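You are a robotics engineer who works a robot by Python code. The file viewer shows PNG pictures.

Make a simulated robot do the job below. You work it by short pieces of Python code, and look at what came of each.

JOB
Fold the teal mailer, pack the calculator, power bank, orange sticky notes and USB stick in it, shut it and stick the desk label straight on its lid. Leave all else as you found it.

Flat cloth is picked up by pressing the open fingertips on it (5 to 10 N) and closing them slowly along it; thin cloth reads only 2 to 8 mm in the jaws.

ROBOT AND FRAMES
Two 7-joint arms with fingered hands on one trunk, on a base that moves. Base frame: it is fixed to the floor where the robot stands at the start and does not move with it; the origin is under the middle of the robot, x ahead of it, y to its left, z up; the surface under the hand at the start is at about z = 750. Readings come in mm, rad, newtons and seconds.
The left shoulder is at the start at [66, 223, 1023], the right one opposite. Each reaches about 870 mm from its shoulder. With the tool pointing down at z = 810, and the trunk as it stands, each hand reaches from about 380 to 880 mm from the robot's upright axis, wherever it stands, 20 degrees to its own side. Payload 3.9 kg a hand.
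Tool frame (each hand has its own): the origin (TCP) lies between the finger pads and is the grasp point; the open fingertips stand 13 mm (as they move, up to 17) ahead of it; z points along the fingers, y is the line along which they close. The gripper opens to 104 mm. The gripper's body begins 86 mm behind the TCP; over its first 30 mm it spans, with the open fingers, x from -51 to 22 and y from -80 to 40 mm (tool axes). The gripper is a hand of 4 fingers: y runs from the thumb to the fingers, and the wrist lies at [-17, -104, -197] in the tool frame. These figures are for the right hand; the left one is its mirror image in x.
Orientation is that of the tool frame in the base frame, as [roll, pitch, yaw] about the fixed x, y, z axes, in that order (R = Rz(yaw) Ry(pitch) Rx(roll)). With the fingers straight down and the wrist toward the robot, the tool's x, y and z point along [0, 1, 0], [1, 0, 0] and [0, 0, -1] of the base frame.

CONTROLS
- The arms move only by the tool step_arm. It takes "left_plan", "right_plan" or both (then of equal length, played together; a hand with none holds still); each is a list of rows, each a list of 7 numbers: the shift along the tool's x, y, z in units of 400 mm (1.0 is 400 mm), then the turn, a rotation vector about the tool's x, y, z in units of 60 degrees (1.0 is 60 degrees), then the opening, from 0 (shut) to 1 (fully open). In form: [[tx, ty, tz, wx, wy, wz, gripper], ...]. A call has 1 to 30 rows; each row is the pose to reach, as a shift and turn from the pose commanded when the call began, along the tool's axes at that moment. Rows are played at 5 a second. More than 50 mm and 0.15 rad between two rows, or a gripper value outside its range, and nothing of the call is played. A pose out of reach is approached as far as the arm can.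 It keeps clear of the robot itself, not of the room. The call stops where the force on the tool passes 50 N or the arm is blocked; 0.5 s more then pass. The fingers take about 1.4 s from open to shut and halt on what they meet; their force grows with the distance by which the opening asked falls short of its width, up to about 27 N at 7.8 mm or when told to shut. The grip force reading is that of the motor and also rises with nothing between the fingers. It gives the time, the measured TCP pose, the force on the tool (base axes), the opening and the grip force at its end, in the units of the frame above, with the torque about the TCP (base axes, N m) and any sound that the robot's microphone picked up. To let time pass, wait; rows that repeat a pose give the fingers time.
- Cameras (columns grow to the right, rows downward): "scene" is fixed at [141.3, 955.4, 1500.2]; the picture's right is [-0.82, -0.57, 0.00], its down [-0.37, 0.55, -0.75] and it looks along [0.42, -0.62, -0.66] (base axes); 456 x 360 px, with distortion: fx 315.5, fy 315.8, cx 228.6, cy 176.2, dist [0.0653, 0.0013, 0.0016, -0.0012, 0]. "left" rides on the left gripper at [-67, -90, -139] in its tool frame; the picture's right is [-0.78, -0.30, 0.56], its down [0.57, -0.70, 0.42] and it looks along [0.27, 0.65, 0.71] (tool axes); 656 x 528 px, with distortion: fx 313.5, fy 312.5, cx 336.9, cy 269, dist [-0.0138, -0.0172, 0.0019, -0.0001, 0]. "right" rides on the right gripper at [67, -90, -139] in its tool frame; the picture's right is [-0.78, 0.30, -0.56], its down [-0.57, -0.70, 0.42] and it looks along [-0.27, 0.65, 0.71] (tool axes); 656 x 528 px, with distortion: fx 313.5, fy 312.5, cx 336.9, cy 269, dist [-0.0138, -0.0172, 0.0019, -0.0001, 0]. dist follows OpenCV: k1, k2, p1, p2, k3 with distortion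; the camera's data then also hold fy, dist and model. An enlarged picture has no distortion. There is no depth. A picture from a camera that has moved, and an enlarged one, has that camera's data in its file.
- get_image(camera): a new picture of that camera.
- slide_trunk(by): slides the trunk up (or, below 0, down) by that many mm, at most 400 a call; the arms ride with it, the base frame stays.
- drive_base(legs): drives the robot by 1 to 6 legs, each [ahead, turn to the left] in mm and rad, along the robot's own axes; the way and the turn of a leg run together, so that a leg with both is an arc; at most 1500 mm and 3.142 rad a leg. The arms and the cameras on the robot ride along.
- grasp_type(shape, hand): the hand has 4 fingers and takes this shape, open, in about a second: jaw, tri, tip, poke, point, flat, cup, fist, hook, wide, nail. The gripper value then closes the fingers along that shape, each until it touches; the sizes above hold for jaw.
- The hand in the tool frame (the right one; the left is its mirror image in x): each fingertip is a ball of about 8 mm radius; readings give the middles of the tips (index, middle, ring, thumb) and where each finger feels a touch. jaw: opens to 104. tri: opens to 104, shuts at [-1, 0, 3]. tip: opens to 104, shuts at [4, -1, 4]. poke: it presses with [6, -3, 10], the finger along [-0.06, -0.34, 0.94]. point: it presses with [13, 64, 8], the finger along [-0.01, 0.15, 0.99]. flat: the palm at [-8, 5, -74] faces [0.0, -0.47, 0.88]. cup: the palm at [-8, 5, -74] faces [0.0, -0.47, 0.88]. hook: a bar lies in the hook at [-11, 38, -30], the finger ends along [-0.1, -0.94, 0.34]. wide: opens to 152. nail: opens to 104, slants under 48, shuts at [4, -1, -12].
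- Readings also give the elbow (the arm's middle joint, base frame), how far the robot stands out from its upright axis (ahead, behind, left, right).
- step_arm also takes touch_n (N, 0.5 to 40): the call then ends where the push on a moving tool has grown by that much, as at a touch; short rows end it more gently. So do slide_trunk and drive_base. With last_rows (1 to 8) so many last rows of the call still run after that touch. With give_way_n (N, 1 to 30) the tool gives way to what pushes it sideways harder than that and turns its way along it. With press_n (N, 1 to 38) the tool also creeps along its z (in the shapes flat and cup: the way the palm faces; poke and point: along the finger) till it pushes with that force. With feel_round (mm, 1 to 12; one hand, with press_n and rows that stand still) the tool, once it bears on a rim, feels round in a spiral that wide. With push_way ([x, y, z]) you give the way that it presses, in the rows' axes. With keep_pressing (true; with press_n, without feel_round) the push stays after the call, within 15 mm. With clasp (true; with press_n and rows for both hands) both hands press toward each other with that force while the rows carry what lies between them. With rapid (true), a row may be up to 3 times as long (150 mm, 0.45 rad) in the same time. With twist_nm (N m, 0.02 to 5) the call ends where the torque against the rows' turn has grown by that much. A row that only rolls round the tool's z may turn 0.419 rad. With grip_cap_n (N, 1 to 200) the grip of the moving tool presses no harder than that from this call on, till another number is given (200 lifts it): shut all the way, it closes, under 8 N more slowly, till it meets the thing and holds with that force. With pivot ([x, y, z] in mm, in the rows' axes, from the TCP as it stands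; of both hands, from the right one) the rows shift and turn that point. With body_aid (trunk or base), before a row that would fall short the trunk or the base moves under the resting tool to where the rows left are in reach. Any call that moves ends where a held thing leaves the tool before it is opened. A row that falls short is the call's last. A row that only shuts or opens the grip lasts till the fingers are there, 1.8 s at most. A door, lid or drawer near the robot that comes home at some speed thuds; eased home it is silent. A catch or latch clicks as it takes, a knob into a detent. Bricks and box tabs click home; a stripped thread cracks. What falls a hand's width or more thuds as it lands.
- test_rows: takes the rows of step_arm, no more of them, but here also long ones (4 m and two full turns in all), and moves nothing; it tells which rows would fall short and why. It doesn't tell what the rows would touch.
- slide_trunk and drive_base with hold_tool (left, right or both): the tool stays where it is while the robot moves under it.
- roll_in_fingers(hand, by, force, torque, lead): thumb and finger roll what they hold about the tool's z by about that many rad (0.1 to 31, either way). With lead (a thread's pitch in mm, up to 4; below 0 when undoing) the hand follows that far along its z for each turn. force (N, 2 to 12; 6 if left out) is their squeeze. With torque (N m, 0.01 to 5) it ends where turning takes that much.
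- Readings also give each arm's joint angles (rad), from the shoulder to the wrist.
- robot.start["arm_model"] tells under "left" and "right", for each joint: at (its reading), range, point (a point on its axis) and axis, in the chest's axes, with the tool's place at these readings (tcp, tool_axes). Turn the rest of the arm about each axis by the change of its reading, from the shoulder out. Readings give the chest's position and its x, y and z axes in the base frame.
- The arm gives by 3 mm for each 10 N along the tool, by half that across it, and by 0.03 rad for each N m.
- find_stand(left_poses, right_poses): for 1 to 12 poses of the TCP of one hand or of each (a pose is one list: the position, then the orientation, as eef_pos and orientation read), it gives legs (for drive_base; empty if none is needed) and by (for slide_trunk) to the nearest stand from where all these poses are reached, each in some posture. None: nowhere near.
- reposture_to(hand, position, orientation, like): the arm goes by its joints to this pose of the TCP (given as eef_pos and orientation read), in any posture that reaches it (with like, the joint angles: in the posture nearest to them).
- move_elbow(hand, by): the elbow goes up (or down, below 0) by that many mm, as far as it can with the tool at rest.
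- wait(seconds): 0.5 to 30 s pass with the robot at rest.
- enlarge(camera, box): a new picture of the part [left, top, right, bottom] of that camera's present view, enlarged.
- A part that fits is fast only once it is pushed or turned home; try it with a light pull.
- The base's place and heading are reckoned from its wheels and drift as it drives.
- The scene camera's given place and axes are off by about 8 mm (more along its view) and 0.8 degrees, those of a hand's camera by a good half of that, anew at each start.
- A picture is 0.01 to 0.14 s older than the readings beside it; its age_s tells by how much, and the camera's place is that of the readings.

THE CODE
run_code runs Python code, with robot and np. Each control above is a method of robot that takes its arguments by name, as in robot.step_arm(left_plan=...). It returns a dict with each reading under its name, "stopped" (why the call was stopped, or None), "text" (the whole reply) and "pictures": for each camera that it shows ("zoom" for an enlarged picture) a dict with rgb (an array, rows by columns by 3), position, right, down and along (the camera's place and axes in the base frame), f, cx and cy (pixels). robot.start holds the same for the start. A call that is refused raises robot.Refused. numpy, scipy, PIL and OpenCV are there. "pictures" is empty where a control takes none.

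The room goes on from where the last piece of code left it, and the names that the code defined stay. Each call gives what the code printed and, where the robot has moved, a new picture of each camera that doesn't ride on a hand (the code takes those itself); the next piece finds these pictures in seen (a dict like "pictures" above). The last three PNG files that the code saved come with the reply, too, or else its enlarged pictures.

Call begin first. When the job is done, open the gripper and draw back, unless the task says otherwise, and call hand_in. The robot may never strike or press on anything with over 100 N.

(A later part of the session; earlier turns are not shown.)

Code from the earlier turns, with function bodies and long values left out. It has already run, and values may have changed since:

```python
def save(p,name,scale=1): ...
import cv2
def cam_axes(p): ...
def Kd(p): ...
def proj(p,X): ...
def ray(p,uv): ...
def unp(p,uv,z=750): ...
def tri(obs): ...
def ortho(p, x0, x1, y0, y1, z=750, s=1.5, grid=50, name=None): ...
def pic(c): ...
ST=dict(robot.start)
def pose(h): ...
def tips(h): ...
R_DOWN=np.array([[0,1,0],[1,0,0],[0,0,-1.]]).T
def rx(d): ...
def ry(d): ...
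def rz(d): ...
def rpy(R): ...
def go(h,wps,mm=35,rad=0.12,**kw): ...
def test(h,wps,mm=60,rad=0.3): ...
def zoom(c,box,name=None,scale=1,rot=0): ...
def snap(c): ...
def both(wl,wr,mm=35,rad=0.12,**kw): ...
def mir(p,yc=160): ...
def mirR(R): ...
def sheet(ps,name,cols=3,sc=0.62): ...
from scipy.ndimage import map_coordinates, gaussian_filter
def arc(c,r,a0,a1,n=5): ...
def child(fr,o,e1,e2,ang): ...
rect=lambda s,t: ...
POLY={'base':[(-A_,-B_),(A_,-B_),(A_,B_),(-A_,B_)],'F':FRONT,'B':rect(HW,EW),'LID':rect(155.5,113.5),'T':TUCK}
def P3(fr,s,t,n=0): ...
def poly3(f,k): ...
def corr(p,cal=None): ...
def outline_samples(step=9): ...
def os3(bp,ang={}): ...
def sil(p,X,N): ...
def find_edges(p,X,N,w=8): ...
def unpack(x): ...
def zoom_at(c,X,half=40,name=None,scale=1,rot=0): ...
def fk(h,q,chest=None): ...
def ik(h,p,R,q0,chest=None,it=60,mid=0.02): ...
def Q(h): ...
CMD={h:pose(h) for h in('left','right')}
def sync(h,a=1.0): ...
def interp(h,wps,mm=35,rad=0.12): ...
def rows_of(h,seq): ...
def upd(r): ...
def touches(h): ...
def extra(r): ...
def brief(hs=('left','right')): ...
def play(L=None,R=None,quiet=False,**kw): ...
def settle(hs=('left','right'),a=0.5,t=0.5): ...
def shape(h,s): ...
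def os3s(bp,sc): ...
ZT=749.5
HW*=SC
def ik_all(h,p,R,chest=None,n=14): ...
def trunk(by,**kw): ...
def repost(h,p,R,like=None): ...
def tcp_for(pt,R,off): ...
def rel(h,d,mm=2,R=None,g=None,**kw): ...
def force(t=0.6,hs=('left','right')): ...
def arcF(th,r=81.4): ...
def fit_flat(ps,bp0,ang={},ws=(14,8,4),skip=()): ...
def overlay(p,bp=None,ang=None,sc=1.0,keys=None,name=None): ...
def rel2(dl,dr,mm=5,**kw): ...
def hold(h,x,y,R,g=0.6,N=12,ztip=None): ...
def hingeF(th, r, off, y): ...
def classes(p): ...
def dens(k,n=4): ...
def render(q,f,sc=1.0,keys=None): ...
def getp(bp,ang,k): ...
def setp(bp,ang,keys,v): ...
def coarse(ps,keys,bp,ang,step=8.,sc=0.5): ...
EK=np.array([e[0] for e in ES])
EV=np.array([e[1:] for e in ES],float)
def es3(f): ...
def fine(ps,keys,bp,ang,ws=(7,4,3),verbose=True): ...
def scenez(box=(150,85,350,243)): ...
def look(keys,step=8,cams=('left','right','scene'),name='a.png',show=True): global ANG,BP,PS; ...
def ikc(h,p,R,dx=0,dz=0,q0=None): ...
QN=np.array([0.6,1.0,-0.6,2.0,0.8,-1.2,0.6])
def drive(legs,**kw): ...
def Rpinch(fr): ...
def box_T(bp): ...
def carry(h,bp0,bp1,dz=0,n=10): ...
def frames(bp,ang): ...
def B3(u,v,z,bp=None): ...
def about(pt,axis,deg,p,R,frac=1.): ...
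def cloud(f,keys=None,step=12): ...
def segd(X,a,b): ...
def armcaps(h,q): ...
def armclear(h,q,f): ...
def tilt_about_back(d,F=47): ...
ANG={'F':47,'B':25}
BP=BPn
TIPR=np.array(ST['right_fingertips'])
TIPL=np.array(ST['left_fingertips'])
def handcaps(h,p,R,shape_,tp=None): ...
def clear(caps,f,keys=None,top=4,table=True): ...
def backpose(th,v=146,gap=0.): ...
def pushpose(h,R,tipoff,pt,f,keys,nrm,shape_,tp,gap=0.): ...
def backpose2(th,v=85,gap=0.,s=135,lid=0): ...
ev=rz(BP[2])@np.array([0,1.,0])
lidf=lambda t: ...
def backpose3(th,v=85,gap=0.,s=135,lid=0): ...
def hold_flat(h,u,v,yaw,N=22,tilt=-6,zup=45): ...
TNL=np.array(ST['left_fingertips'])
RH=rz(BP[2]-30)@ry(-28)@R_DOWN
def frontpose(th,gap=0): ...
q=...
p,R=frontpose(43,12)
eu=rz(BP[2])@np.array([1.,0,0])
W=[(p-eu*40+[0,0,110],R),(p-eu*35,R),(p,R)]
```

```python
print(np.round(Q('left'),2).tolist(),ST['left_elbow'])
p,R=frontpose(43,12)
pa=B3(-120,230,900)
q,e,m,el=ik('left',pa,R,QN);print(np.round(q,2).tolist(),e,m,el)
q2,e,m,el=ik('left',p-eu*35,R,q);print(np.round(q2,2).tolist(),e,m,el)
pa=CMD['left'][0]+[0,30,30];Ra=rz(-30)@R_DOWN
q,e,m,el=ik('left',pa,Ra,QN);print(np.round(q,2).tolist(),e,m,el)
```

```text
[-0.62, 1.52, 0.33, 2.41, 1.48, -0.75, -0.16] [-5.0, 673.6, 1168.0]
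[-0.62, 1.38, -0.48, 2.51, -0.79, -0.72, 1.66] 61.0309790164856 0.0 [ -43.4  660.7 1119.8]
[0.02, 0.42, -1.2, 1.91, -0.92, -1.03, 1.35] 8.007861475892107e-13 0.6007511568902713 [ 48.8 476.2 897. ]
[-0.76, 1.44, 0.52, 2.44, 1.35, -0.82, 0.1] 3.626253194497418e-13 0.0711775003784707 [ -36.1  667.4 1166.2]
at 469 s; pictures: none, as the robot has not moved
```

```python
p,R=frontpose(43,12)
Ra=rz(BP[2]-50)@ry(-10)@R_DOWN
W=[(B3(-60,320,820),Ra),(B3(-175,270,800),rz(BP[2]-40)@ry(-15)@R_DOWN),(B3(-190,120,810),R),(p-eu*75+[0,0,30],R),(p-eu*35+[0,0,2],R),(p,R)]
s=interp('left',W,30,.2);f=frames(BP,ANG)
print([clear(handcaps('left',a,b,'nail'),f,top=1) for a,b,g in s])
test('left',W+[frontpose(t) for t in(70,90,117)]);
```

```text
['idx:117(DL)', 'idx:103(IL)', 'idx:77(IL)', 'idx:74(IL)', 'idx:72(IL)', 'idx:63(FL)', 'idx:53(FL)', 'idx:51(FL)', 'idx:40(FL)', 'idx:33(FL)', 'idx:30(FL)', 'idx:32(FL)', 'idx:33(F)', 'idx:36(F)', 'ring:36(F)', 'idx:36(F)', 'idx:36(F)', 'ring:36(F)', 'idx:35(F)', 'idx:12(F)', 'ring:-6(F)', 'mid:-2(F)', 'mid:9(F)']
every row is in reach
left fingertips at the last pose, as now bent (base frame): [[496.0, 121.0, 840.0], [456.0, 152.0, 854.0], [455.0, 172.0, 859.0], [444.0, 143.0, 811.0]]
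at 469 s; pictures: scene
```

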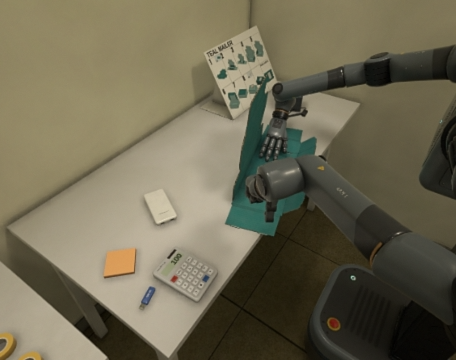

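```python
e1=frames(BP,ANG)['F'][1];p,R=frontpose(43,6)
W=W[:3]+[(p+e1*60-eu*10,R),(p,R)]
s=interp('left',W,20,.2);print([clear(handcaps('left',a,b,'nail'),f,top=1) for a,b,g in s[-7:]])
r=go('left',W[:4],mm=25,quiet=True);r=go('left',W[4:],mm=8,touch_n=3)
go('left',[frontpose(t) for t in range(45,101,5)],quiet=True);force()
ANG['F']=98;look('x y t F B LID',step=2,show=False)
go('left',[frontpose(t) for t in (104,108,112,116,119)],quiet=True);force(3)
ANG['F']=117;look('x y t F B LID',step=2)
```

```text
['idx:34(F)', 'ring:36(F)', 'ring:37(F)', 'ring:25(F)', 'th:13(F)', 'th:6(F)', 'th:4(F)']
t 478.1  
  L p [403.1 114.9 788.4] d [-1.8  0.4  2.5] F [0.2 0.2 0.3] w 47.7 gf 0.0 
  L p [459.6 129.8 820.3] d [-1.6 -0.9  3.2] F [-1.8 -0.6  1.9] w 47.2 gf 0.0 {'th': [436.1, 140.6, 812.2]}
  R p [553.3  12.6 716. ] d [-0.5  1.1  1.2] F [ 2.  -1.5 24.6] w 0.1 gf 0.0 {'idx': [514.8, 96.7, 751.0], 'mid': [539.1, 113.3, 751.8], 'ring': [569.6, 109.7, 752.5]}
fit x=509.9 y=147.7 t=16.4 F=102.7 B=92.9 LID=1.4 [107, 115, 173] 0.54
  L p [481.2 137.5 816.1] d [-1.5 -0.7  3.3] F [-1.7 -1.5  3.3] w 47.2 gf 0.1 {'th': [458.1, 148.3, 808.3]}
  R p [552.6  11.9 716.2] d [-1.2  0.4  1.4] F [ 1.1 -0.9 22.7] w 0.1 gf 0.1 {'mid': [538.9, 112.9, 751.6], 'ring': [569.8, 108.8, 750.7]}
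fit x=509.0 y=147.9 t=16.0 F=122.8 B=93.9 LID=-0.1 [94, 86, 163] 0.66
at 486 s; pictures: scene, a.png
```

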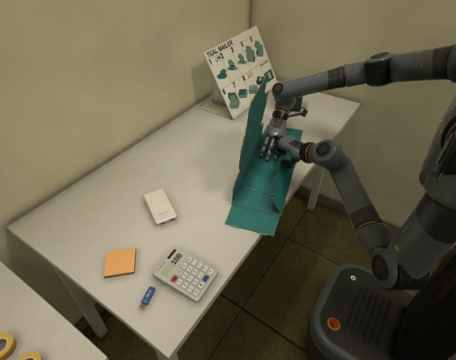

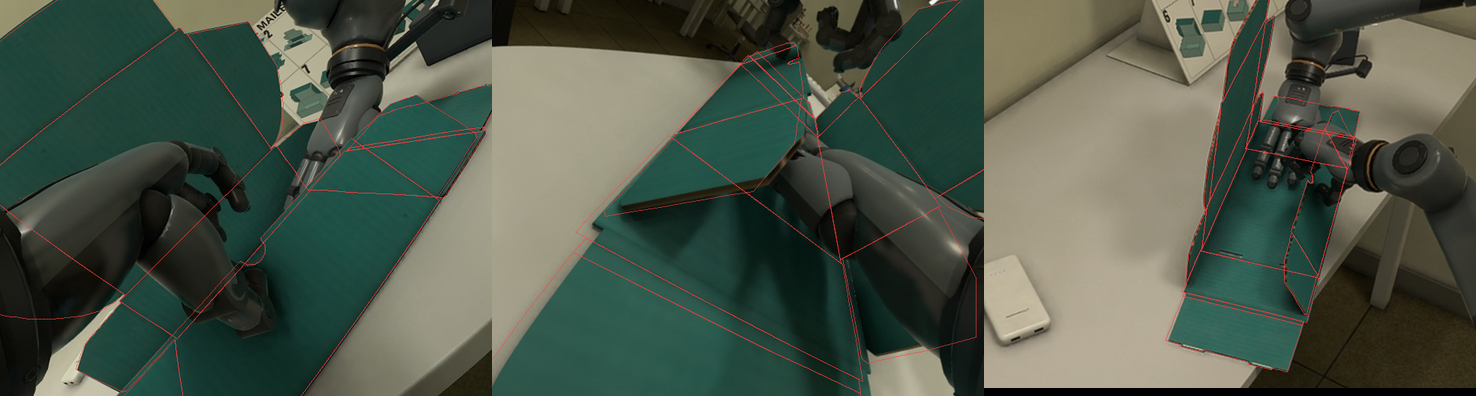

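```python
go('left',[frontpose(t) for t in range(114,74,-5)],quiet=True);force(1,hs=['left'])
ANG['F']=93;look('x y t F B LID',step=2,cams=('left','scene'))
```

```text
L p [438.9 127.6 816.7] d [-1.1  0.8  2.9] F [-0.4 -0.8 -1. ] w 47.1 gf 0.1 
fit x=508.2 y=147.9 t=16.2 F=90.6 B=92.8 LID=1.2 [73, 140] 0.36
at 489 s; pictures: scene, a.png
```

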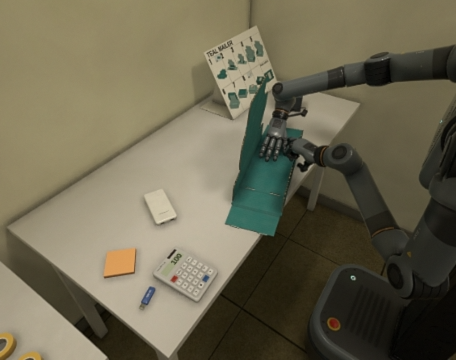

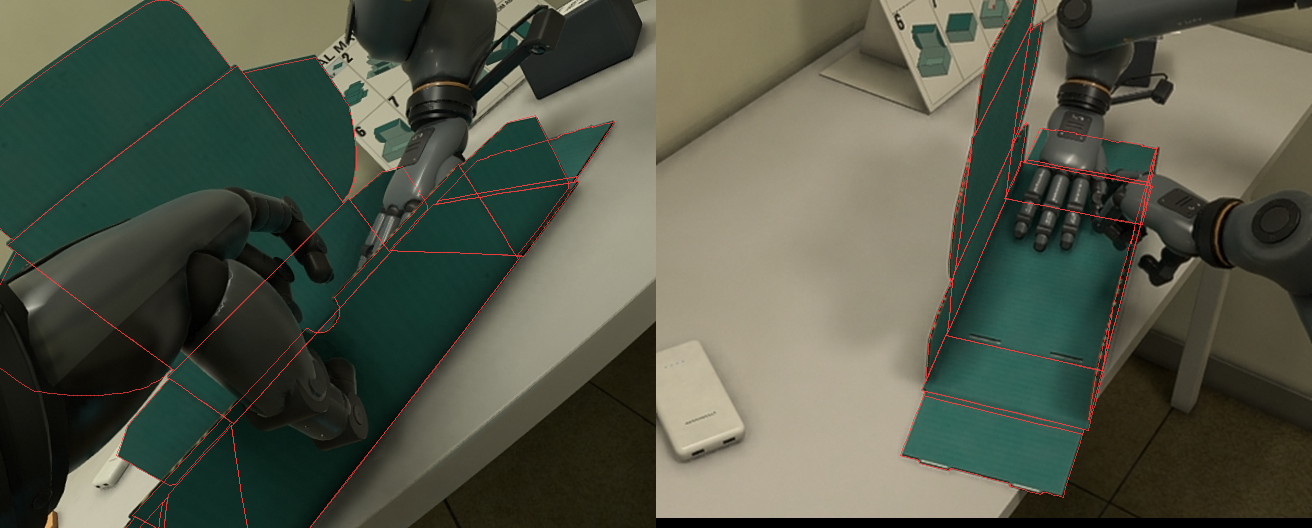

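```python
R=CMD['left'][1]
go('left',[(CMD['left'][0]-eu*50+[0,0,25],),(B3(-190,120,830),R),(B3(-175,280,810),rz(BP[2]-45)@ry(-15)@R_DOWN),(B3(-110,340,830),rz(BP[2]-80)@ry(-20)@R_DOWN)],mm=25,quiet=True)
shape('left','point');settle(['left']);TPL=np.array(ST['left_fingertips']);print(TPL.tolist())
def earpose(h,k,th,gap=0,r=58,z=36,yaw=None,tilt=-30):
    sg=1 if k[1]=='L' else -1;tp=TPL if h=='left' else TPR
    yaw=yaw if yaw is not None else (np.interp(th,[0,90],[-70,-90]) if k[0]=='F' else np.interp(th,[0,90],[-100,-90]))
    R=rz(BP[2]+sg*yaw)@ry(tilt)@R_DOWN
    f=frames(BP,{**ANG,k:th});fe=f[k]
    return pushpose(h,R,tp[0],P3(fe,r,z),f,[k],fe[3],'point',tp,gap),R
def pathcheck(h,poses,shape_,f,keys=None,q0=None):
    q=Q(h) if q0 is None else q0
    for lab,(p,R) in poses:
        q,e,m,el=ik(h,p,R,q);ff=f(lab) if callable(f) else f
        print(lab,f'e{e:.0f} m{m:.2f}',clear(handcaps(h,p,R,shape_),ff,keys))
for k in('FL','BL'):
    pathcheck('left',[(t,earpose('left',k,t)) for t in(0,30,60,90,115)],'point',lambda t:frames(BP,{**ANG,k:t,**({'FL':88} if k=='BL' else {})}))
```

```text
[[-13.1, 63.0, 0.4], [11.7, -6.8, -55.9], [30.6, -9.4, -61.6], [-17.5, 30.1, -26.2]]
0 e0 m0.59 idx:1(FL) ring:18(IL) mid:18(FL) th:22(FL)
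30 e0 m0.73 idx:1(FL) ring:18(IL) mid:18(IL) th:31(FL)
60 e0 m0.89 idx:1(FL) ring:18(IL) mid:18(IL) th:31(SL)
90 e0 m1.04 idx:1(FL) ring:17(SL) mid:18(SL) th:31(SL)
115 e0 m1.03 idx:1(FL) ring:18(SL) mid:18(SL) th:31(SL)
0 e0 m0.45 idx:1(BL) th:14(BL) mid:19(table) ring:19(table)
30 e0 m0.83 idx:1(BL) mid:18(table) ring:18(table) th:24(BL)
60 e0 m1.01 idx:1(BL) mid:16(IL) ring:16(IL) th:30(SL)
90 e0 m1.16 idx:1(BL) ring:15(SL) mid:15(SL) th:29(SL)
115 e0 m1.20 idx:1(BL) palm:15(DL) ring:15(SL) mid:16(SL)
at 496 s; pictures: scene
```

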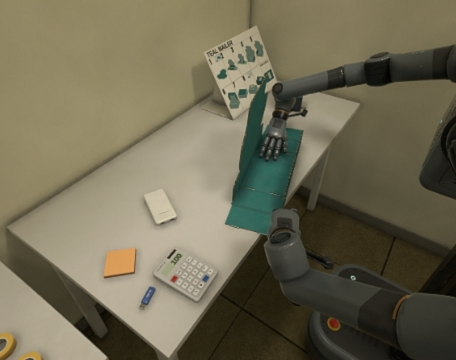

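```python
def fold_ear(h,k,peak=115,holdt=2.5,start=0):
    sg=1 if k[1]=='L' else -1;ev=rz(BP[2])@np.array([0,sg*1.,0])
    p,R=earpose(h,k,start,gap=10)
    out=ev*50 if start<45 else ev*30
    go(h,[(p+out+[0,0,25],R)],mm=20,quiet=True);r=go(h,[(p,R)],mm=10,touch_n=3,quiet=True)
    if r['bad']:return
    r=go(h,[earpose(h,k,t) for t in list(range(int(start),peak,6))+[peak]],quiet=True);force(holdt)
    ANG[k]=peak;look('x y t F B '+k,step=2,show=False,cams=(h,'scene'))
    go(h,[earpose(h,k,t) for t in range(peak-6,70,-7)],quiet=True)
    go(h,[(CMD[h][0]+ev*90+[0,0,25],)],mm=20,quiet=True)
    ANG[k]=88;look('x y t F B '+k,step=3,cams=(h,'scene'))
fold_ear('left','FL')
```

```text
L p [450.2 300.6 754.4] d [-1.3  0.5 -0.1] F [0.5 1.4 0. ] w 96.2 gf 0.0 {'idx': [450.3, 235.4, 784.0]}
  R p [553.9  14.4 718.2] d [0.1 2.9 3.4] F [-0.9  0.1 24.9] w 96.1 gf 0.1 {'idx': [516.0, 96.7, 753.8], 'mid': [540.0, 114.1, 753.0]}
fit x=505.0 y=146.8 t=15.4 F=88.7 B=92.3 FL=135.4? [88, 133] 0.55
fit x=505.4 y=149.8 t=15.7 F=87.8 B=93.1 FL=124.3? [220, 179] 0.46
at 512 s; pictures: scene, a.png
```

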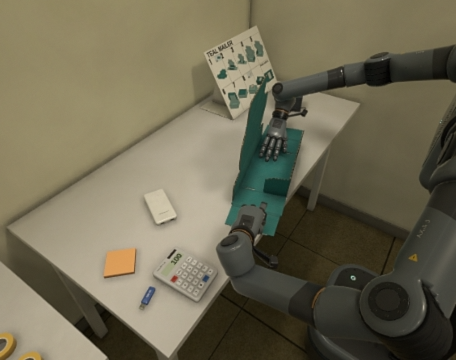

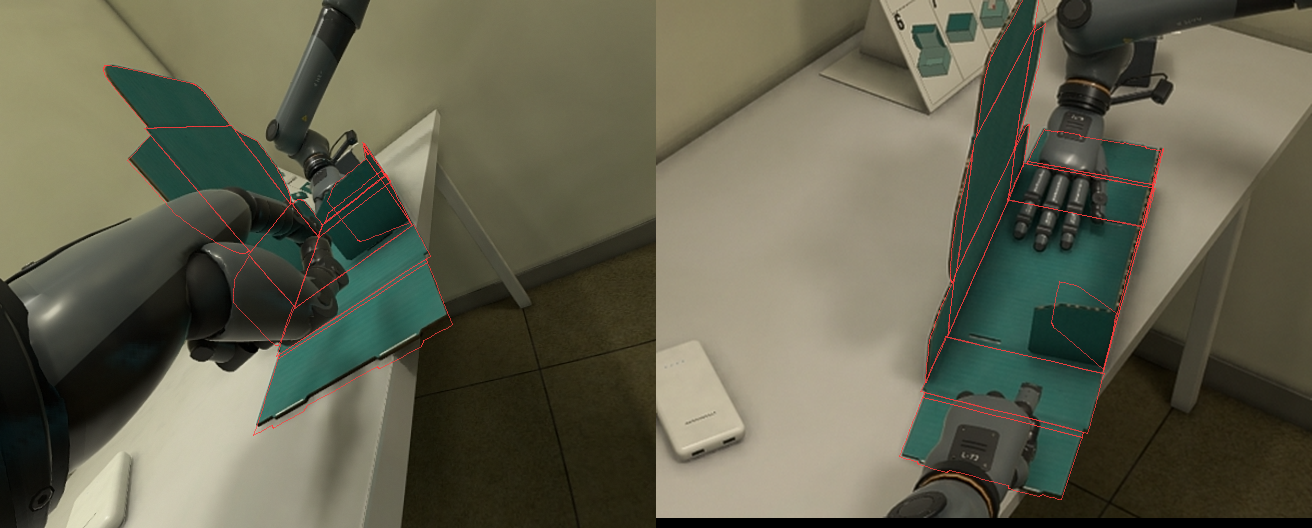

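```python
def visible(q,f,X,own):
    o=q['position'];vis=np.ones(len(X),bool)
    for k in POLY:
        O,E1,E2,N=f[k];den=(X-o)@N;t=((O-o)@N)/np.where(abs(den)<1e-9,1e-9,den)
        L=np.linalg.norm(X-o,axis=1);c=(t>0)&((1-t)*L>5)&(own!=k)
        if not c.any():continue
        Y=o+(X-o)*t[:,None]-O;s=Y@E1;tt=Y@E2;P=np.array(POLY[k],np.float32)
        c&=(s>P[:,0].min())&(s<P[:,0].max())&(tt>P[:,1].min())&(tt<P[:,1].max())
        for i in np.where(c)[0]:
            if cv2.pointPolygonTest(P,(float(s[i]),float(tt[i])),False)>0:vis[i]=False
    return vis
def scan(k,lo,hi,ps=None,panels=None,step=1.,setit=True):
    ps=ps or PS;panels=panels or [k];sel=np.isin(EK,panels)&(EV[:,0]>3);A=np.arange(lo,hi+.01,step);S=np.zeros((len(ps),len(A)))
    for j,p in enumerate(ps):
        q=corr(p);im=np.log(cv2.GaussianBlur(p['rgb'].astype(np.float32),(0,0),1.0)+12);H,W=im.shape[:2]
        T=cv2.dilate(classes(p)[0].astype(np.uint8),np.ones((5,5)))
        gx=cv2.Sobel(im,cv2.CV_32F,1,0)/8;gy=cv2.Sobel(im,cv2.CV_32F,0,1)/8
        for i,a in enumerate(A):
            f=frames(BP,{**ANG,k:a});X,D,N=es3(f);X=X[sel];D=D[sel];u=proj(q,X);t=proj(q,X+D)-u;t/=np.linalg.norm(t,axis=1,keepdims=True)+1e-9
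            ok=(u[:,0]>2)&(u[:,0]<W-3)&(u[:,1]>2)&(u[:,1]<H-3)&visible(q,f,X,EK[sel]);u=np.round(u[ok]).astype(int);t=t[ok]
            Gx=gx[u[:,1],u[:,0]];Gy=gy[u[:,1],u[:,0]]
            g=np.abs(Gx*t[:,1:2]-Gy*t[:,0:1]).mean(1)-np.abs(Gx*t[:,0:1]+Gy*t[:,1:2]).mean(1)
            S[j,i]=(np.clip(g,0,.05)*T[u[:,1],u[:,0]]).sum()
    tot=gaussian_filter(S.sum(0),1);a=float(A[tot.argmax()])
    print('scan',k,a,[(float(A[gaussian_filter(s,1).argmax()]),round(float(s.max()),2)) for s in S])
    if setit:ANG[k]=a
    return a
def show(ps=None,name='a.png',keys=None):
    ps=ps or PS;sheet([overlay(p,sc=(1.44 if p['cam']=='scene' else 1),keys=keys) for p in ps],name,3 if len(ps)!=2 else 2,.75 if len(ps)>2 else 1)
BP=[507.5,148,16.0];ANG['FL']=88
BP,ANG=fine(PS,'x y t F B SL'.split(),BP,ANG);scan('FL',60,120)
def fold_ear(h,k,peak=115,holdt=2.5,start=0):
    sg=1 if k[1]=='L' else -1;ev=rz(BP[2])@np.array([0,sg*1.,0])
    p,R=earpose(h,k,start,gap=10)
    out=ev*50 if start<45 else ev*30
    go(h,[(p+out+[0,0,25],R)],mm=20,quiet=True);r=go(h,[(p,R)],mm=10,touch_n=3,quiet=True)
    if r['bad']:return
    r=go(h,[earpose(h,k,t) for t in list(range(int(start),peak,6))+[peak]],quiet=True);force(holdt)
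    go(h,[earpose(h,k,t) for t in range(peak-6,70,-7)],quiet=True)
    go(h,[(CMD[h][0]+ev*110+[0,0,50],)],mm=20,quiet=True)
    ANG[k]=88;look('x y t F B LID',step=0,cams=(h,'scene'),show=False);scan(k,60,120)
go('left',[(B3(40,370,800),)],mm=20,quiet=True)
fold_ear('left','BL');scan('FL',60,120);show()
```

```text
fit x=505.2 y=150.0 t=15.8 F=87.9 B=93.1 SL=0.4 [219, 178] 0.41
scan FL 90.0 [(94.0, 1.15), (87.0, 1.14)]
  L p [496.5 316.1 752.7] d [0.1 0.2 0.7] F [ 0.3  0.5 -0.7] w 0.1 gf 0.0 {'idx': [505.6, 252.7, 783.0]}
  R p [554.   13.7 718.2] d [0.2 2.2 3.4] F [-0.2 -0.3 24.1] w 0.0 gf 0.2 {'idx': [515.6, 96.0, 752.8], 'mid': [540.2, 113.5, 752.3]}
fit x=505.7 y=148.9 t=16.0 F=88.0 B=89.9 LID=2.6 [155, 200] 0.36
scan BL 82.0 [(82.0, 0.78), (82.0, 1.07)]
scan FL 87.0 [(77.0, 1.02), (85.0, 1.18)]
at 530 s; pictures: scene, a.png
```

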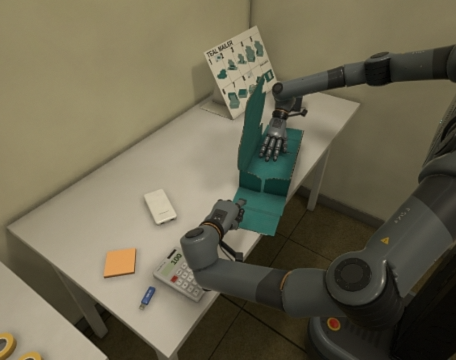

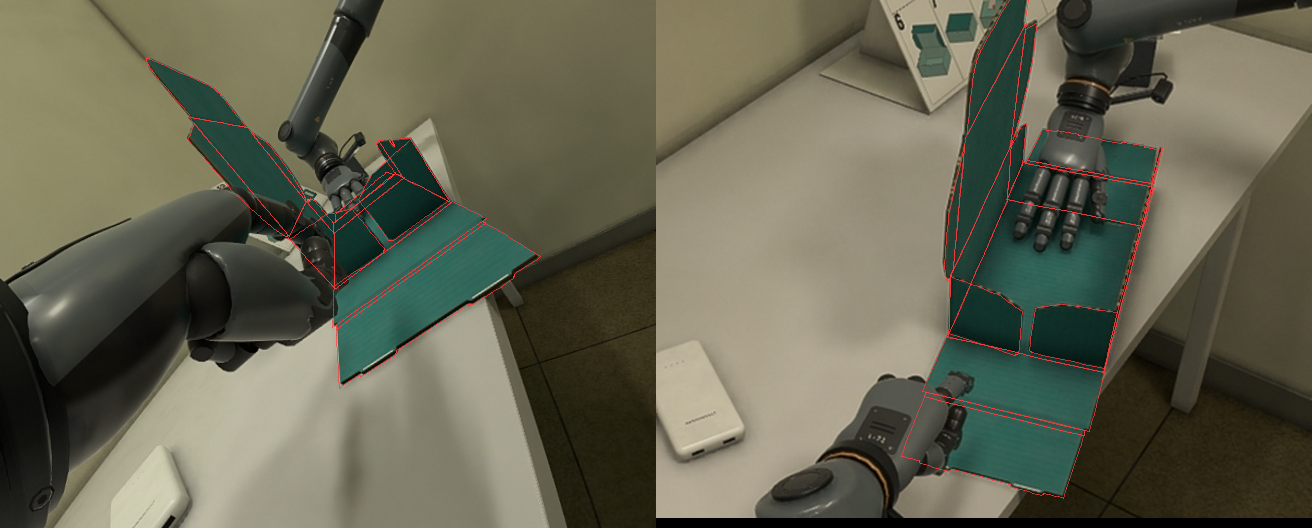

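```python
fold_ear('left','BL',peak=121,start=80);scan('FL',70,110)
look('x y t F B LID DL DR BR FR',step=0,cams=('left','right','scene'))
p0,R0=pose('right');tipm=tips('right')[1]
f=frames(BP,ANG)
for dy in(0,6,10,14,18):
    p,R=about(tipm,[0,0,1.],dy,p0,R0);q,e,m,el=ik('right',p,R,Q('right'))
    print(dy,f'e{e:.0f} m{m:.2f}',clear(handcaps('right',p,R,'flat'),f,['B','BR','DR','LID'],5,False))
```

```text
L p [500.  310.7 754.8] d [-1.5  0.5 -0.4] F [ 0.6  0.7 -0.7] w 95.9 gf 0.1 {'idx': [508.8, 246.7, 784.8]}
  R p [553.9  13.7 718.2] d [0.1 2.2 3.4] F [-0.8  0.5 25. ] w 95.9 gf 0.0 {'idx': [515.8, 96.1, 752.7], 'mid': [539.9, 113.3, 752.5]}
fit x=505.9 y=148.7 t=16.0 F=87.5 B=88.5 LID=2.9 [153, 198] 0.38
scan BL 92.0 [(95.0, 0.87), (91.0, 1.04)]
scan FL 85.0 [(90.0, 1.07), (84.0, 1.18)]
fit x=506.6 y=147.9 t=16.1 F=87.1 B=88.1 LID=3.7 DL=5.2 DR=1.5 BR=2.4 FR=0.1 [144, 36, 217] 0.3
0 e0 m0.66 ring:22(B) palm:27(BR) flange:31(BR) wrist:50(DR) mid:50(B)
6 e13 m0.05 flange:14(BR) palm:16(BR) ring:21(B) wrist:37(DR) mid:46(BR)
10 e27 m0.10 flange:4(BR) palm:6(BR) ring:18(B) wrist:30(DR) th0:40(BR)
14 e43 m0.10 flange:-5(BR) palm:-4(BR) ring:12(B) wrist:24(DR) th0:29(BR)
18 e58 m0.10 palm:-13(BR) flange:-12(BR) ring:7(B) th0:18(BR) wrist:20(DR)
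at 542 s; pictures: scene, a.png
```

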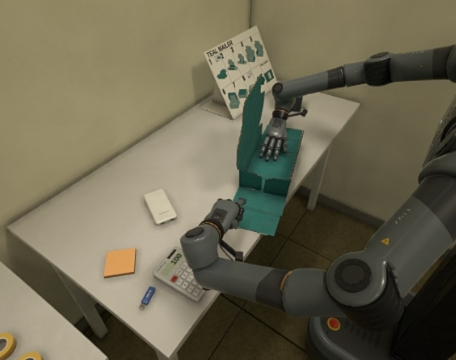

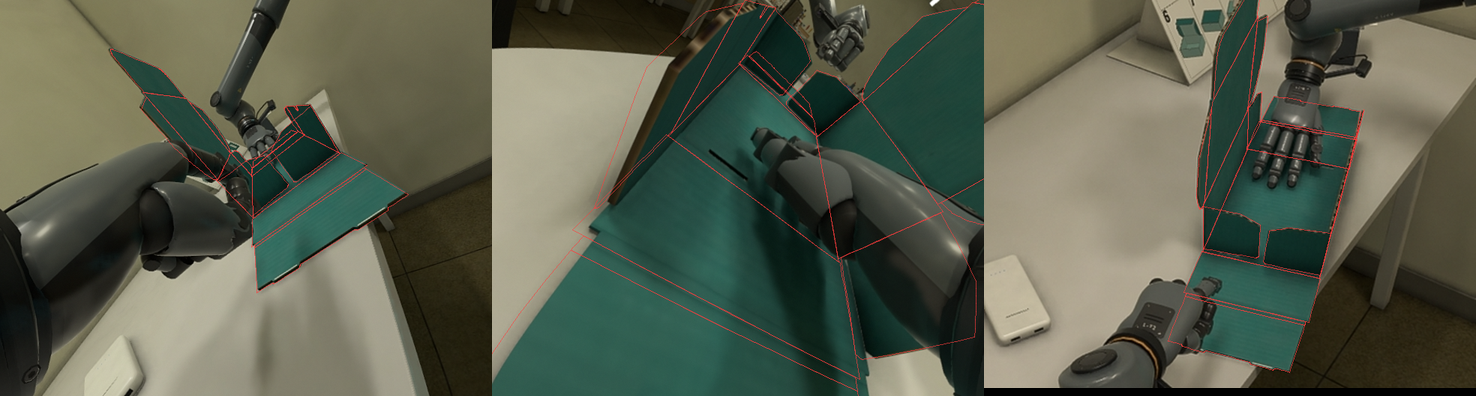

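```python
ev=rz(BP[2])@np.array([0,1.,0]);eu=rz(BP[2])@np.array([1.,0,0])
R=rz(BP[2]-55)@ry(-40)@R_DOWN
def flap_push(d): return tcp_for(B3(66+d,168,750+180),R,TPL[0]),R
pathcheck('left',[(d,flap_push(d)) for d in(-15,0)],'point',frames(BP,ANG))
go('left',[(flap_push(-25)[0]+ev*70,R),flap_push(-18)],mm=20,quiet=True)
go('left',[flap_push(44)],mm=6,quiet=True);force(2,hs=['left'])
ANG.update(B=80,LID=-3,DL=0);look('x y t F B LID DL',step=2,show=False,cams=('left','scene'))
go('left',[flap_push(-18),(flap_push(-25)[0]+ev*90,R)],mm=10,quiet=True)
ANG.update(B=87,LID=0,DL=3);look('x y t F B LID DL DR',step=2,cams=('left','scene'))
X=poly3(frames(BP,ANG),'DL');print((X-B3(0,0,750))@rz(BP[2]))
```

```text
-15 e0 m0.53 idx:17(DL) mid:32(DL) ring:35(DL) th:43(DL)
0 e0 m0.57 idx:2(DL) mid:24(DL) th:29(DL) ring:34(DL)
  L p [533.8 380.4 891.7] d [-2.3 -0.1  1.9] F [-0.4  0.  -0.1] w 0.0 gf 0.1 
fit x=507.7 y=145.4 t=16.2 F=87.0 B=76.7 LID=0.1 DL=4.4 [69, 203] 0.25
fit x=507.4 y=146.2 t=16.1 F=87.6 B=77.3 LID=0.6 DL=5.1 DR=1.0 [145, 219] 0.26
[[100.3 115.5  81.7]
 [ 99.6 127.7  83.5]
 [ 99.6 139.9  88.7]
 [100.5 152.   98.3]
 [102.5 164.2 112.5]
 [104.9 175.4 128.6]
 [108.4 186.  149.7]
 [120.  186.  203.5]
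 [131.4 115.5 227.1]]
at 553 s; pictures: scene, a.png
```

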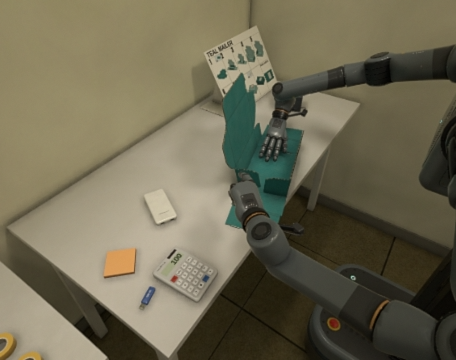

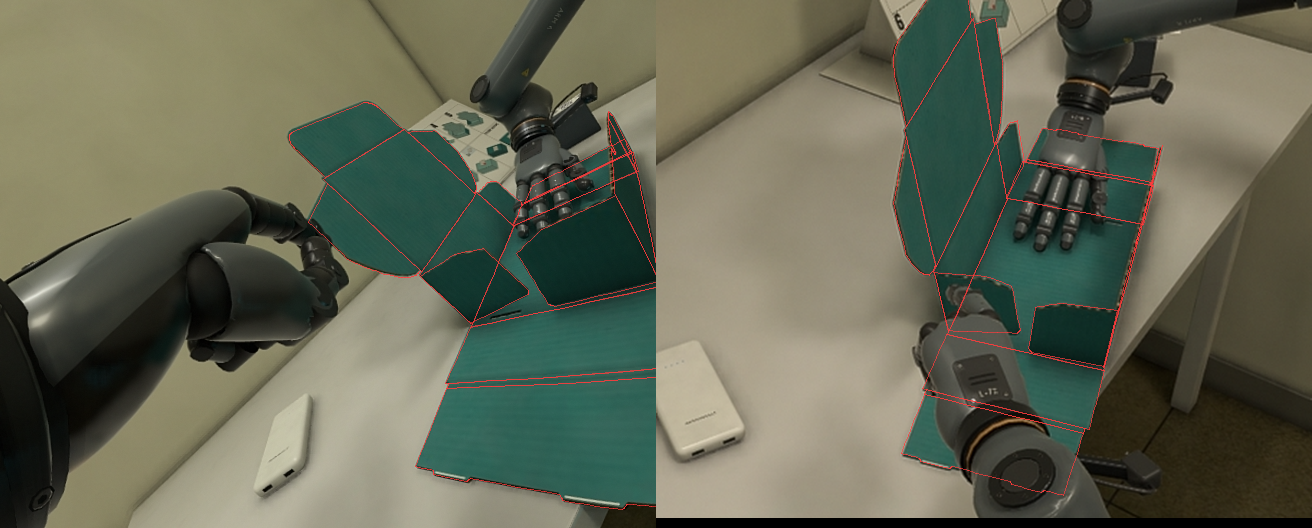

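```python
R=rz(BP[2]-92)@ry(-45)@R_DOWN
def flap_fwd(B,gap=0):
    f=frames(BP,{**ANG,'B':B});return pushpose('left',R,TPL[0],P3(f['DL'],50,85),f,['DL'],f['DL'][3],'point',TPL,gap),R
pathcheck('left',[(b,flap_fwd(b)) for b in(77,84)],'point',lambda b:frames(BP,{**ANG,'B':b}))
p,R=flap_fwd(77,12)
go('left',[(p+ev*70-eu*60,R),(p+ev*60,R),(p,R)],mm=20,quiet=True)
go('left',[flap_fwd(85)],mm=4,quiet=True);force(1,hs=['left'])
go('left',[flap_fwd(77,5),(p+ev*70,R),(p+ev*110-eu*120,rz(BP[2]-70)@ry(-30)@R_DOWN)],mm=15,quiet=True)
ANG.update(B=84);look('x y t F B LID DL DR',step=2,cams=('left','scene'))
X=poly3(frames(BP,ANG),'DL');print(((X-B3(0,0,750))@rz(BP[2]))[:,0]);scan('BL',70,110);scan('FL',70,110)
```

```text
77 e0 m0.71 idx:1(DL) th:14(DL) mid:36(DL) palm:41(DL)
84 e0 m0.79 idx:1(DL) th:13(DL) mid:34(DL) palm:41(DL)
  L p [558.3 380.9 871.9] d [-1.3  0.6  0.3] F [0.3 0.4 0.5] w 0.0 gf 0.0 
fit x=507.2 y=147.2 t=15.7 F=88.2 B=84.7 LID=0.4 DL=6.3 DR=-2.4 [204, 173] 0.42
[ 89.7  88.5  87.6  87.1  86.9  87.1  87.8  92.5 102.4]
scan BL 89.0 [(89.0, 1.04), (89.0, 0.91)]
scan FL 86.0 [(87.0, 1.15), (84.0, 1.2)]
at 563 s; pictures: scene, a.png
```

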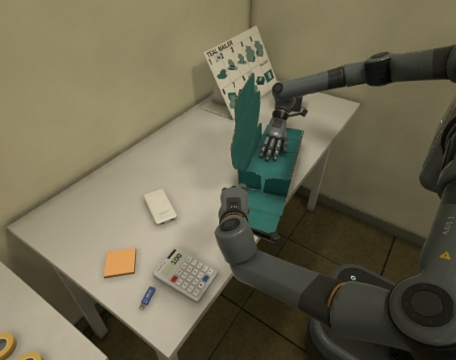

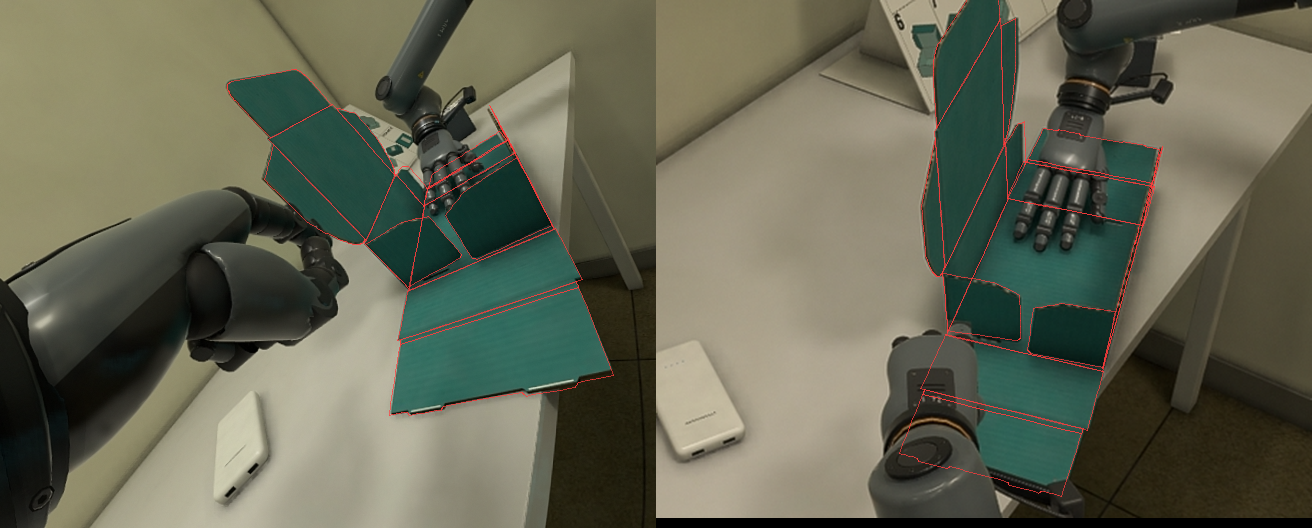

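```python
print(unp(corr(PS[0]),[[543,425],[531,520],[560,200]],ZT))
shape('left','nail');go('left',[(None,None,0.45)],quiet=True);settle(['left']);TNL=np.array(ST['left_fingertips'])
def sidepose(h,th,lead=0,gap=0,u=None,r=58):
    sd='L' if h=='left' else 'R';sg=1 if sd=='L' else -1;tp=TNL if h=='left' else TNR
    u=np.interp(th,[10,70],[-67,-40]) if u is None else u
    R=rz(BP[2]-sg*np.interp(th,[10,60],[78,88]))@ry(-28)@R_DOWN
    f=frames(BP,{**ANG,'S'+sd:th,'H'+sd:lead/2,'I'+sd:lead/2})['I'+sd]
    return tcp_for(P3(f,r,u,-9-gap),R,tp[3]),R
ld=lambda t:np.interp(t,[0,25],[0,20])
pathcheck('left',[(t,sidepose('left',t,ld(t))) for t in(0,20,45,70,90)],'nail',lambda t:frames(BP,{**ANG,'SL':t,'HL':ld(t)/2,'IL':ld(t)/2}))
p,R=sidepose('left',0,0,5);print(p+R@TNL[3])
W=[(p+ev*55+[0,0,90],R),(p+ev*45,R),(p,R)]
test('left',W+[sidepose('left',t,ld(t)) for t in(20,45,70,90)]);
```

```text
[[388.  441.8 749.5]
 [387.9 491.5 749.5]
 [391.6 194.9 749.5]]
0 e0 m0.79 th:-5(IL) ring:8(IL) mid:8(IL) idx:10(IL)
20 e0 m0.63 th:-0(IL) th0:9(IL) ring:14(IL) mid:16(IL)
45 e0 m0.57 th:0(IL) mid:9(IL) ring:9(IL) th0:14(IL)
70 e0 m0.59 th:-0(IL) mid:4(IL) ring:5(IL) th0:25(IL)
90 e0 m0.61 th:-0(IL) mid:1(IL) ring:3(IL) idx:31(IL)
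[368.7 392.6 736.3]
every row is in reach
left fingertips at the last pose, as now bent (base frame): [[444.0, 191.0, 925.0], [450.0, 242.0, 939.0], [466.0, 254.0, 945.0], [437.0, 247.0, 897.0]]
at 566 s; pictures: scene
```

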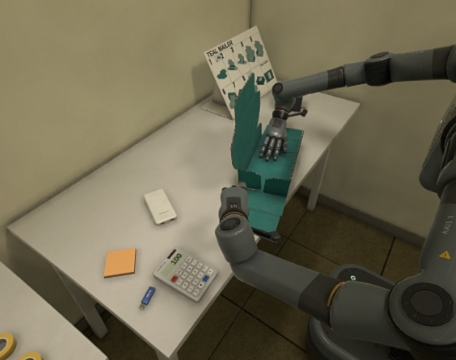

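```python
rr=lambda t:np.interp(t,[0,20],[67,61])
p,R=sidepose('left',0,0,4,r=67)
go('left',[(p+ev*55+[0,0,90],R)],mm=25,quiet=True);go('left',[(p+ev*45,R)],mm=12,quiet=True);settle(['left'])
r=go('left',[(p,R)],mm=5,touch_n=3)
if not r['bad']:
    go('left',[sidepose('left',t,ld(t),r=rr(t)) for t in list(range(0,20,2))+list(range(21,46,3))],quiet=True);force()
    ANG.update(SL=45,HL=10,IL=10)
look('x y t F B SL HL IL',step=3,cams=('left','right','scene'))
```

```text
t 573.7  
  L p [380.9 372.6 742.5] d [-0.5  1.5  2.2] F [ 0.6  0.9 -0.3] w 46.5 gf 0.2 
  L p [409.6 316.9 868.3] d [ 0.6  1.  -0.2] F [-0.6  0.2 -0.1] w 46.0 gf 0.1 {'th': [399.1, 342.0, 867.6]}
  R p [553.7  13.  717.3] d [-0.1  1.5  2.5] F [ 0.2 -0.4 23.8] w 96.0 gf 0.1 {'idx': [515.3, 94.4, 752.1], 'mid': [540.5, 112.7, 751.9]}
fit x=506.9 y=146.0 t=15.8 F=88.0 B=84.6 SL=46.0 HL=21.9? IL=-7.2? [100, 35, 169] 0.36
at 579 s; pictures: scene, a.png
```

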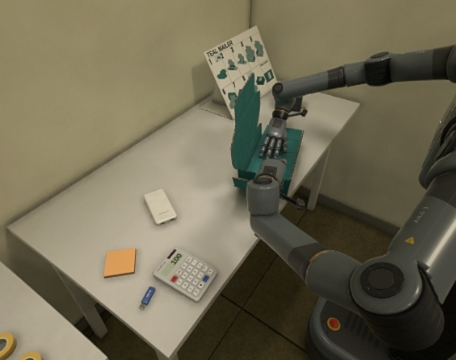

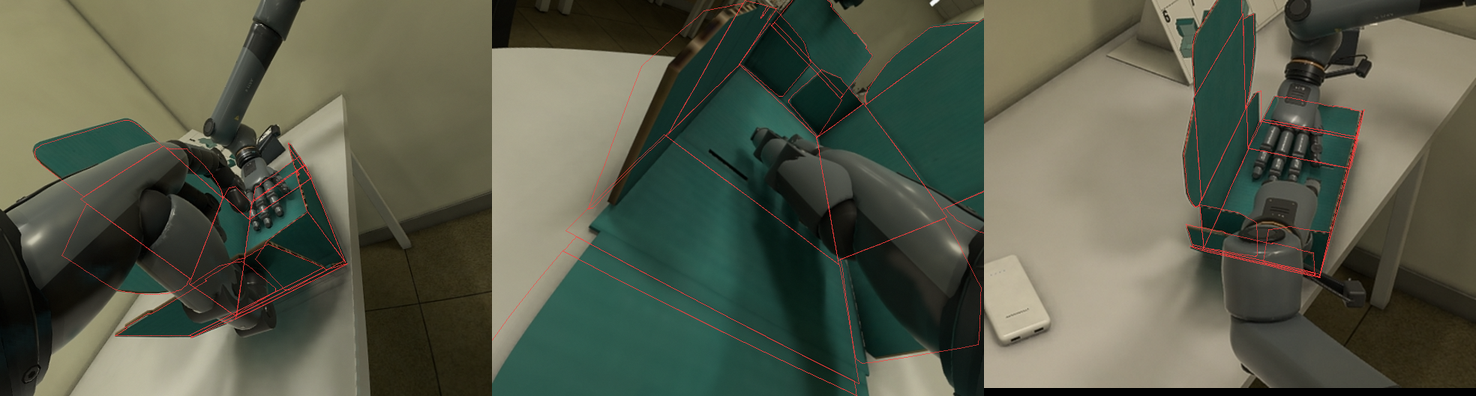

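```python
go('left',[sidepose('left',t,16,r=61) for t in range(48,91,3)],quiet=True);force()
ANG.update(SL=90,HL=8,IL=8)
look('x y t F B HL',step=2,cams=('left','right','scene'),show=False)
z=zoom_at('right',B3(0,125,830),90);show([PS[0],z,PS[2]])
```

```text
L p [444.9 217.  904. ] d [-1.3  1.1  0.5] F [0.2 0.4 0.7] w 46.8 gf 0.0 {'th': [441.2, 242.2, 896.2]}
  R p [553.8  13.1 717.3] d [0.  1.6 2.5] F [-0.3 -0.5 24.5] w 96.0 gf 0.0 {'mid': [540.5, 113.3, 751.3]}
fit x=506.1 y=147.6 t=15.7 F=87.9 B=84.6 HL=3.3? [59, 11, 183] 0.4
at 583 s; pictures: scene, a.png
```

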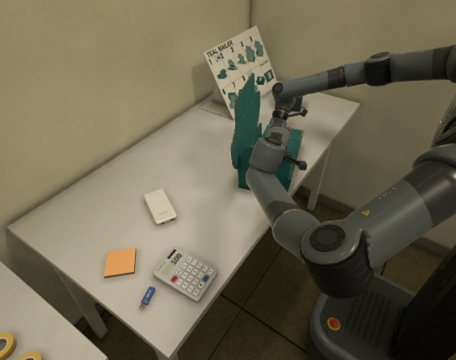

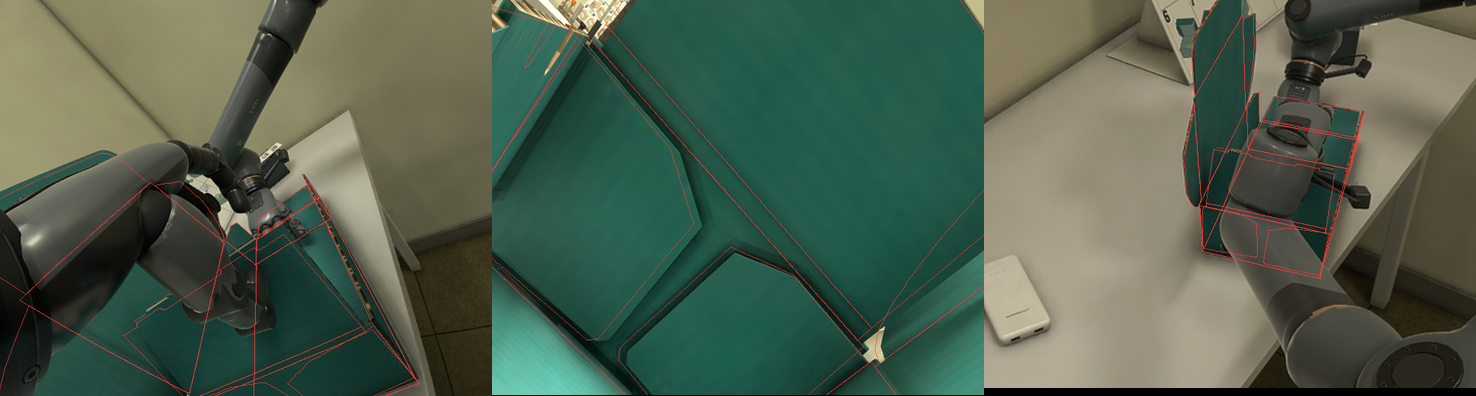

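```python
def rollpose(h,psi,gap=0,u=-30,r=58,S=91):
    sd='L' if h=='left' else 'R';sg=1 if sd=='L' else -1;tp=TNL if h=='left' else TNR
    R=rz(BP[2]-sg*88)@ry(np.interp(psi,[25,110],[-28,-2]))@R_DOWN
    f=frames(BP,{**ANG,'S'+sd:S,'H'+sd:psi/2,'I'+sd:psi/2});fi=f['I'+sd]
    return pushpose(h,R,tp[3],P3(fi,r,u),f,['I'+sd],fi[3],'nail',tp,gap),R
pathcheck('left',[(t,rollpose('left',t)) for t in(16,40,65,90,115)],'nail',lambda t:frames(BP,{**ANG,'SL':91,'HL':t/2,'IL':t/2}))
print(CMD['left'][0],rollpose('left',16)[0])
go('left',[rollpose('left',t) for t in range(20,71,5)],mm=8,quiet=True);force()
go('left',[rollpose('left',t) for t in range(75,116,5)],mm=8,quiet=True);force(2)
ANG.update(SL=90,HL=57,IL=57)
look('',cams=('left','right','scene'),show=False)
z=zoom_at('right',B3(0,115,810),100);show([PS[0],z,PS[2]])
```

```text
16 e0 m0.66 th:2(IL) ring:2(IL) mid:3(IL) idx:29(IL)
40 e0 m0.69 th:0(IL) ring:6(IL) mid:7(IL) idx:28(IL)
65 e0 m0.75 th:0(IL) ring:12(IL) mid:13(IL) idx:29(IL)
90 e0 m0.77 th:0(IL) ring:19(IL) mid:19(IL) idx:33(IL)
115 e0 m0.63 th:0(IL) ring:26(IL) mid:27(IL) th0:31(IL)
[446.2 215.9 903.5] [454.9 221.1 901.2]
  L p [467.3 176.3 863.8] d [-0.6  1.7  2.5] F [-1.   0.7  2. ] w 46.1 gf 0.0 {'th': [453.6, 199.7, 861.1]}
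  R p [553.7  13.1 717.4] d [-0.1  1.6  2.6] F [ 0.5 -0.3 24.2] w 96.1 gf 0.1 {'idx': [515.2, 94.7, 751.8], 'mid': [540.3, 112.2, 752.4]}
  L p [468.1 170.8 810.1] d [-1.1  0.9  2.4] F [ 1.3 -1.3  2.6] w 46.8 gf 0.1 {'th': [453.0, 224.9, 820.3]}
  R p [553.7  13.1 717.3] d [-0.1  1.6  2.5] F [-0.6  0.5 24.7] w 96.1 gf 0.2 {'idx': [515.8, 95.2, 752.3], 'mid': [540.3, 113.0, 751.4]}
at 591 s; pictures: scene, a.png
```

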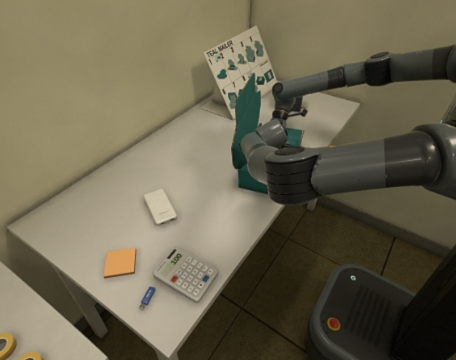

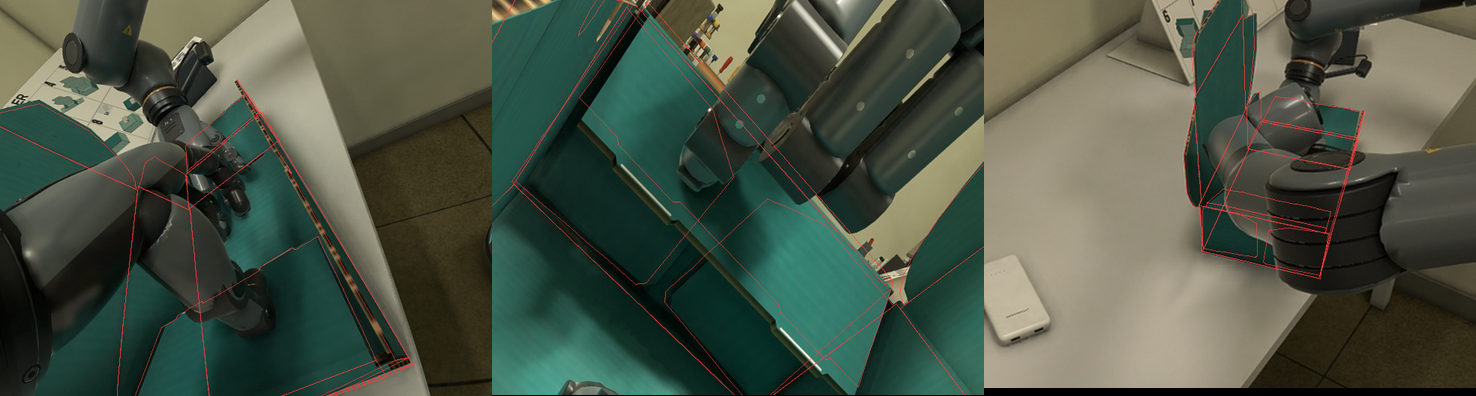

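```python
go('left',[rollpose('left',t) for t in range(108,45,-7)],mm=8,quiet=True)
go('left',[(CMD['left'][0]+ev*50+[0,0,35],),(B3(-20,270,950),rz(BP[2]-80)@ry(-10)@R_DOWN)],mm=10,quiet=True)
shape('left','jaw');settle(['left']);TJL=np.array(ST['left_fingertips'])
ANG.update(SL=65,HL=35,IL=30)
look('x y t F B SL HL IL',step=4,cams=('left','right','scene'),show=False)
z=zoom_at('right',B3(0,125,830),110);show([PS[0],z,PS[2]])
```

```text
fit x=506.3 y=146.4 t=15.7 F=87.8 B=85.2 SL=67.7 HL=-29.7? IL=9.4? [138, 25, 135] 0.62
at 602 s; pictures: scene, a.png
```

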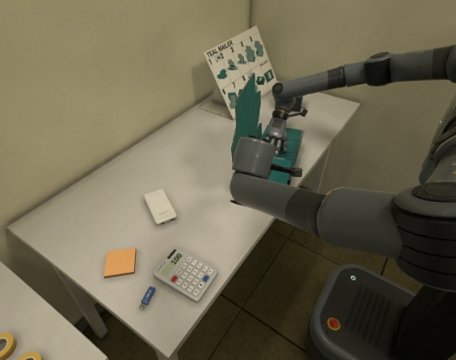

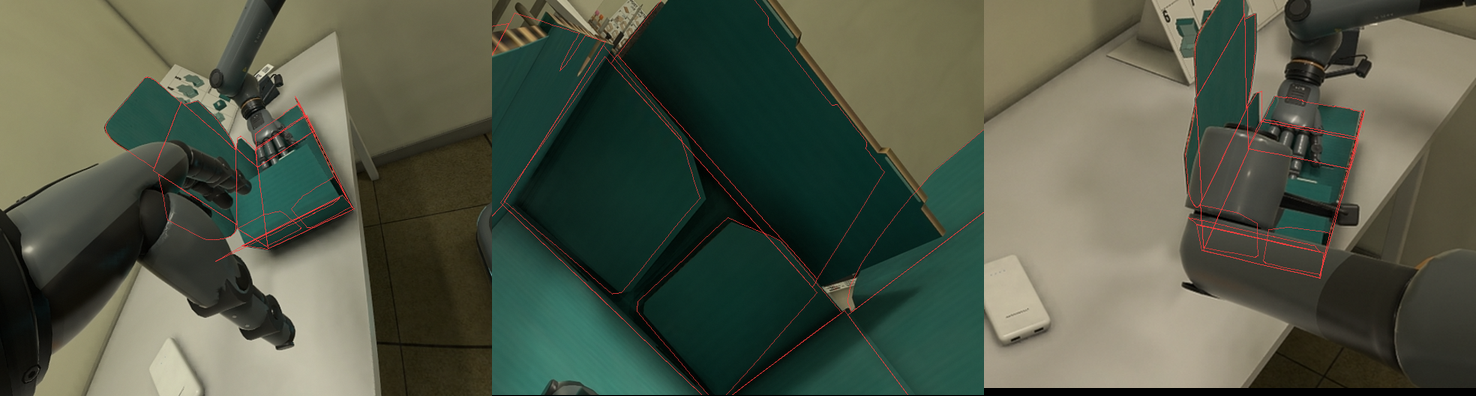

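```python
ANG.update(SL=68,HL=45,IL=35)
for i in range(2):
    scan('IL',0,80,ps=[PS[0],z,PS[2]]);scan('SL',55,85,ps=[PS[0],z,PS[2]],panels=['SL','IL'])
show([PS[0],z,PS[2]],keys=['SL','HL','IL','F','B'])
```

```text
scan IL 32.0 [(32.0, 1.02), (32.0, 0.46), (80.0, 0.61)]
scan SL 68.0 [(68.0, 2.91), (76.0, 0.78), (76.0, 0.6)]
scan IL 32.0 [(32.0, 1.02), (32.0, 0.46), (80.0, 0.61)]
scan SL 68.0 [(68.0, 2.91), (76.0, 0.78), (76.0, 0.6)]
at 602 s; pictures: a.png
```

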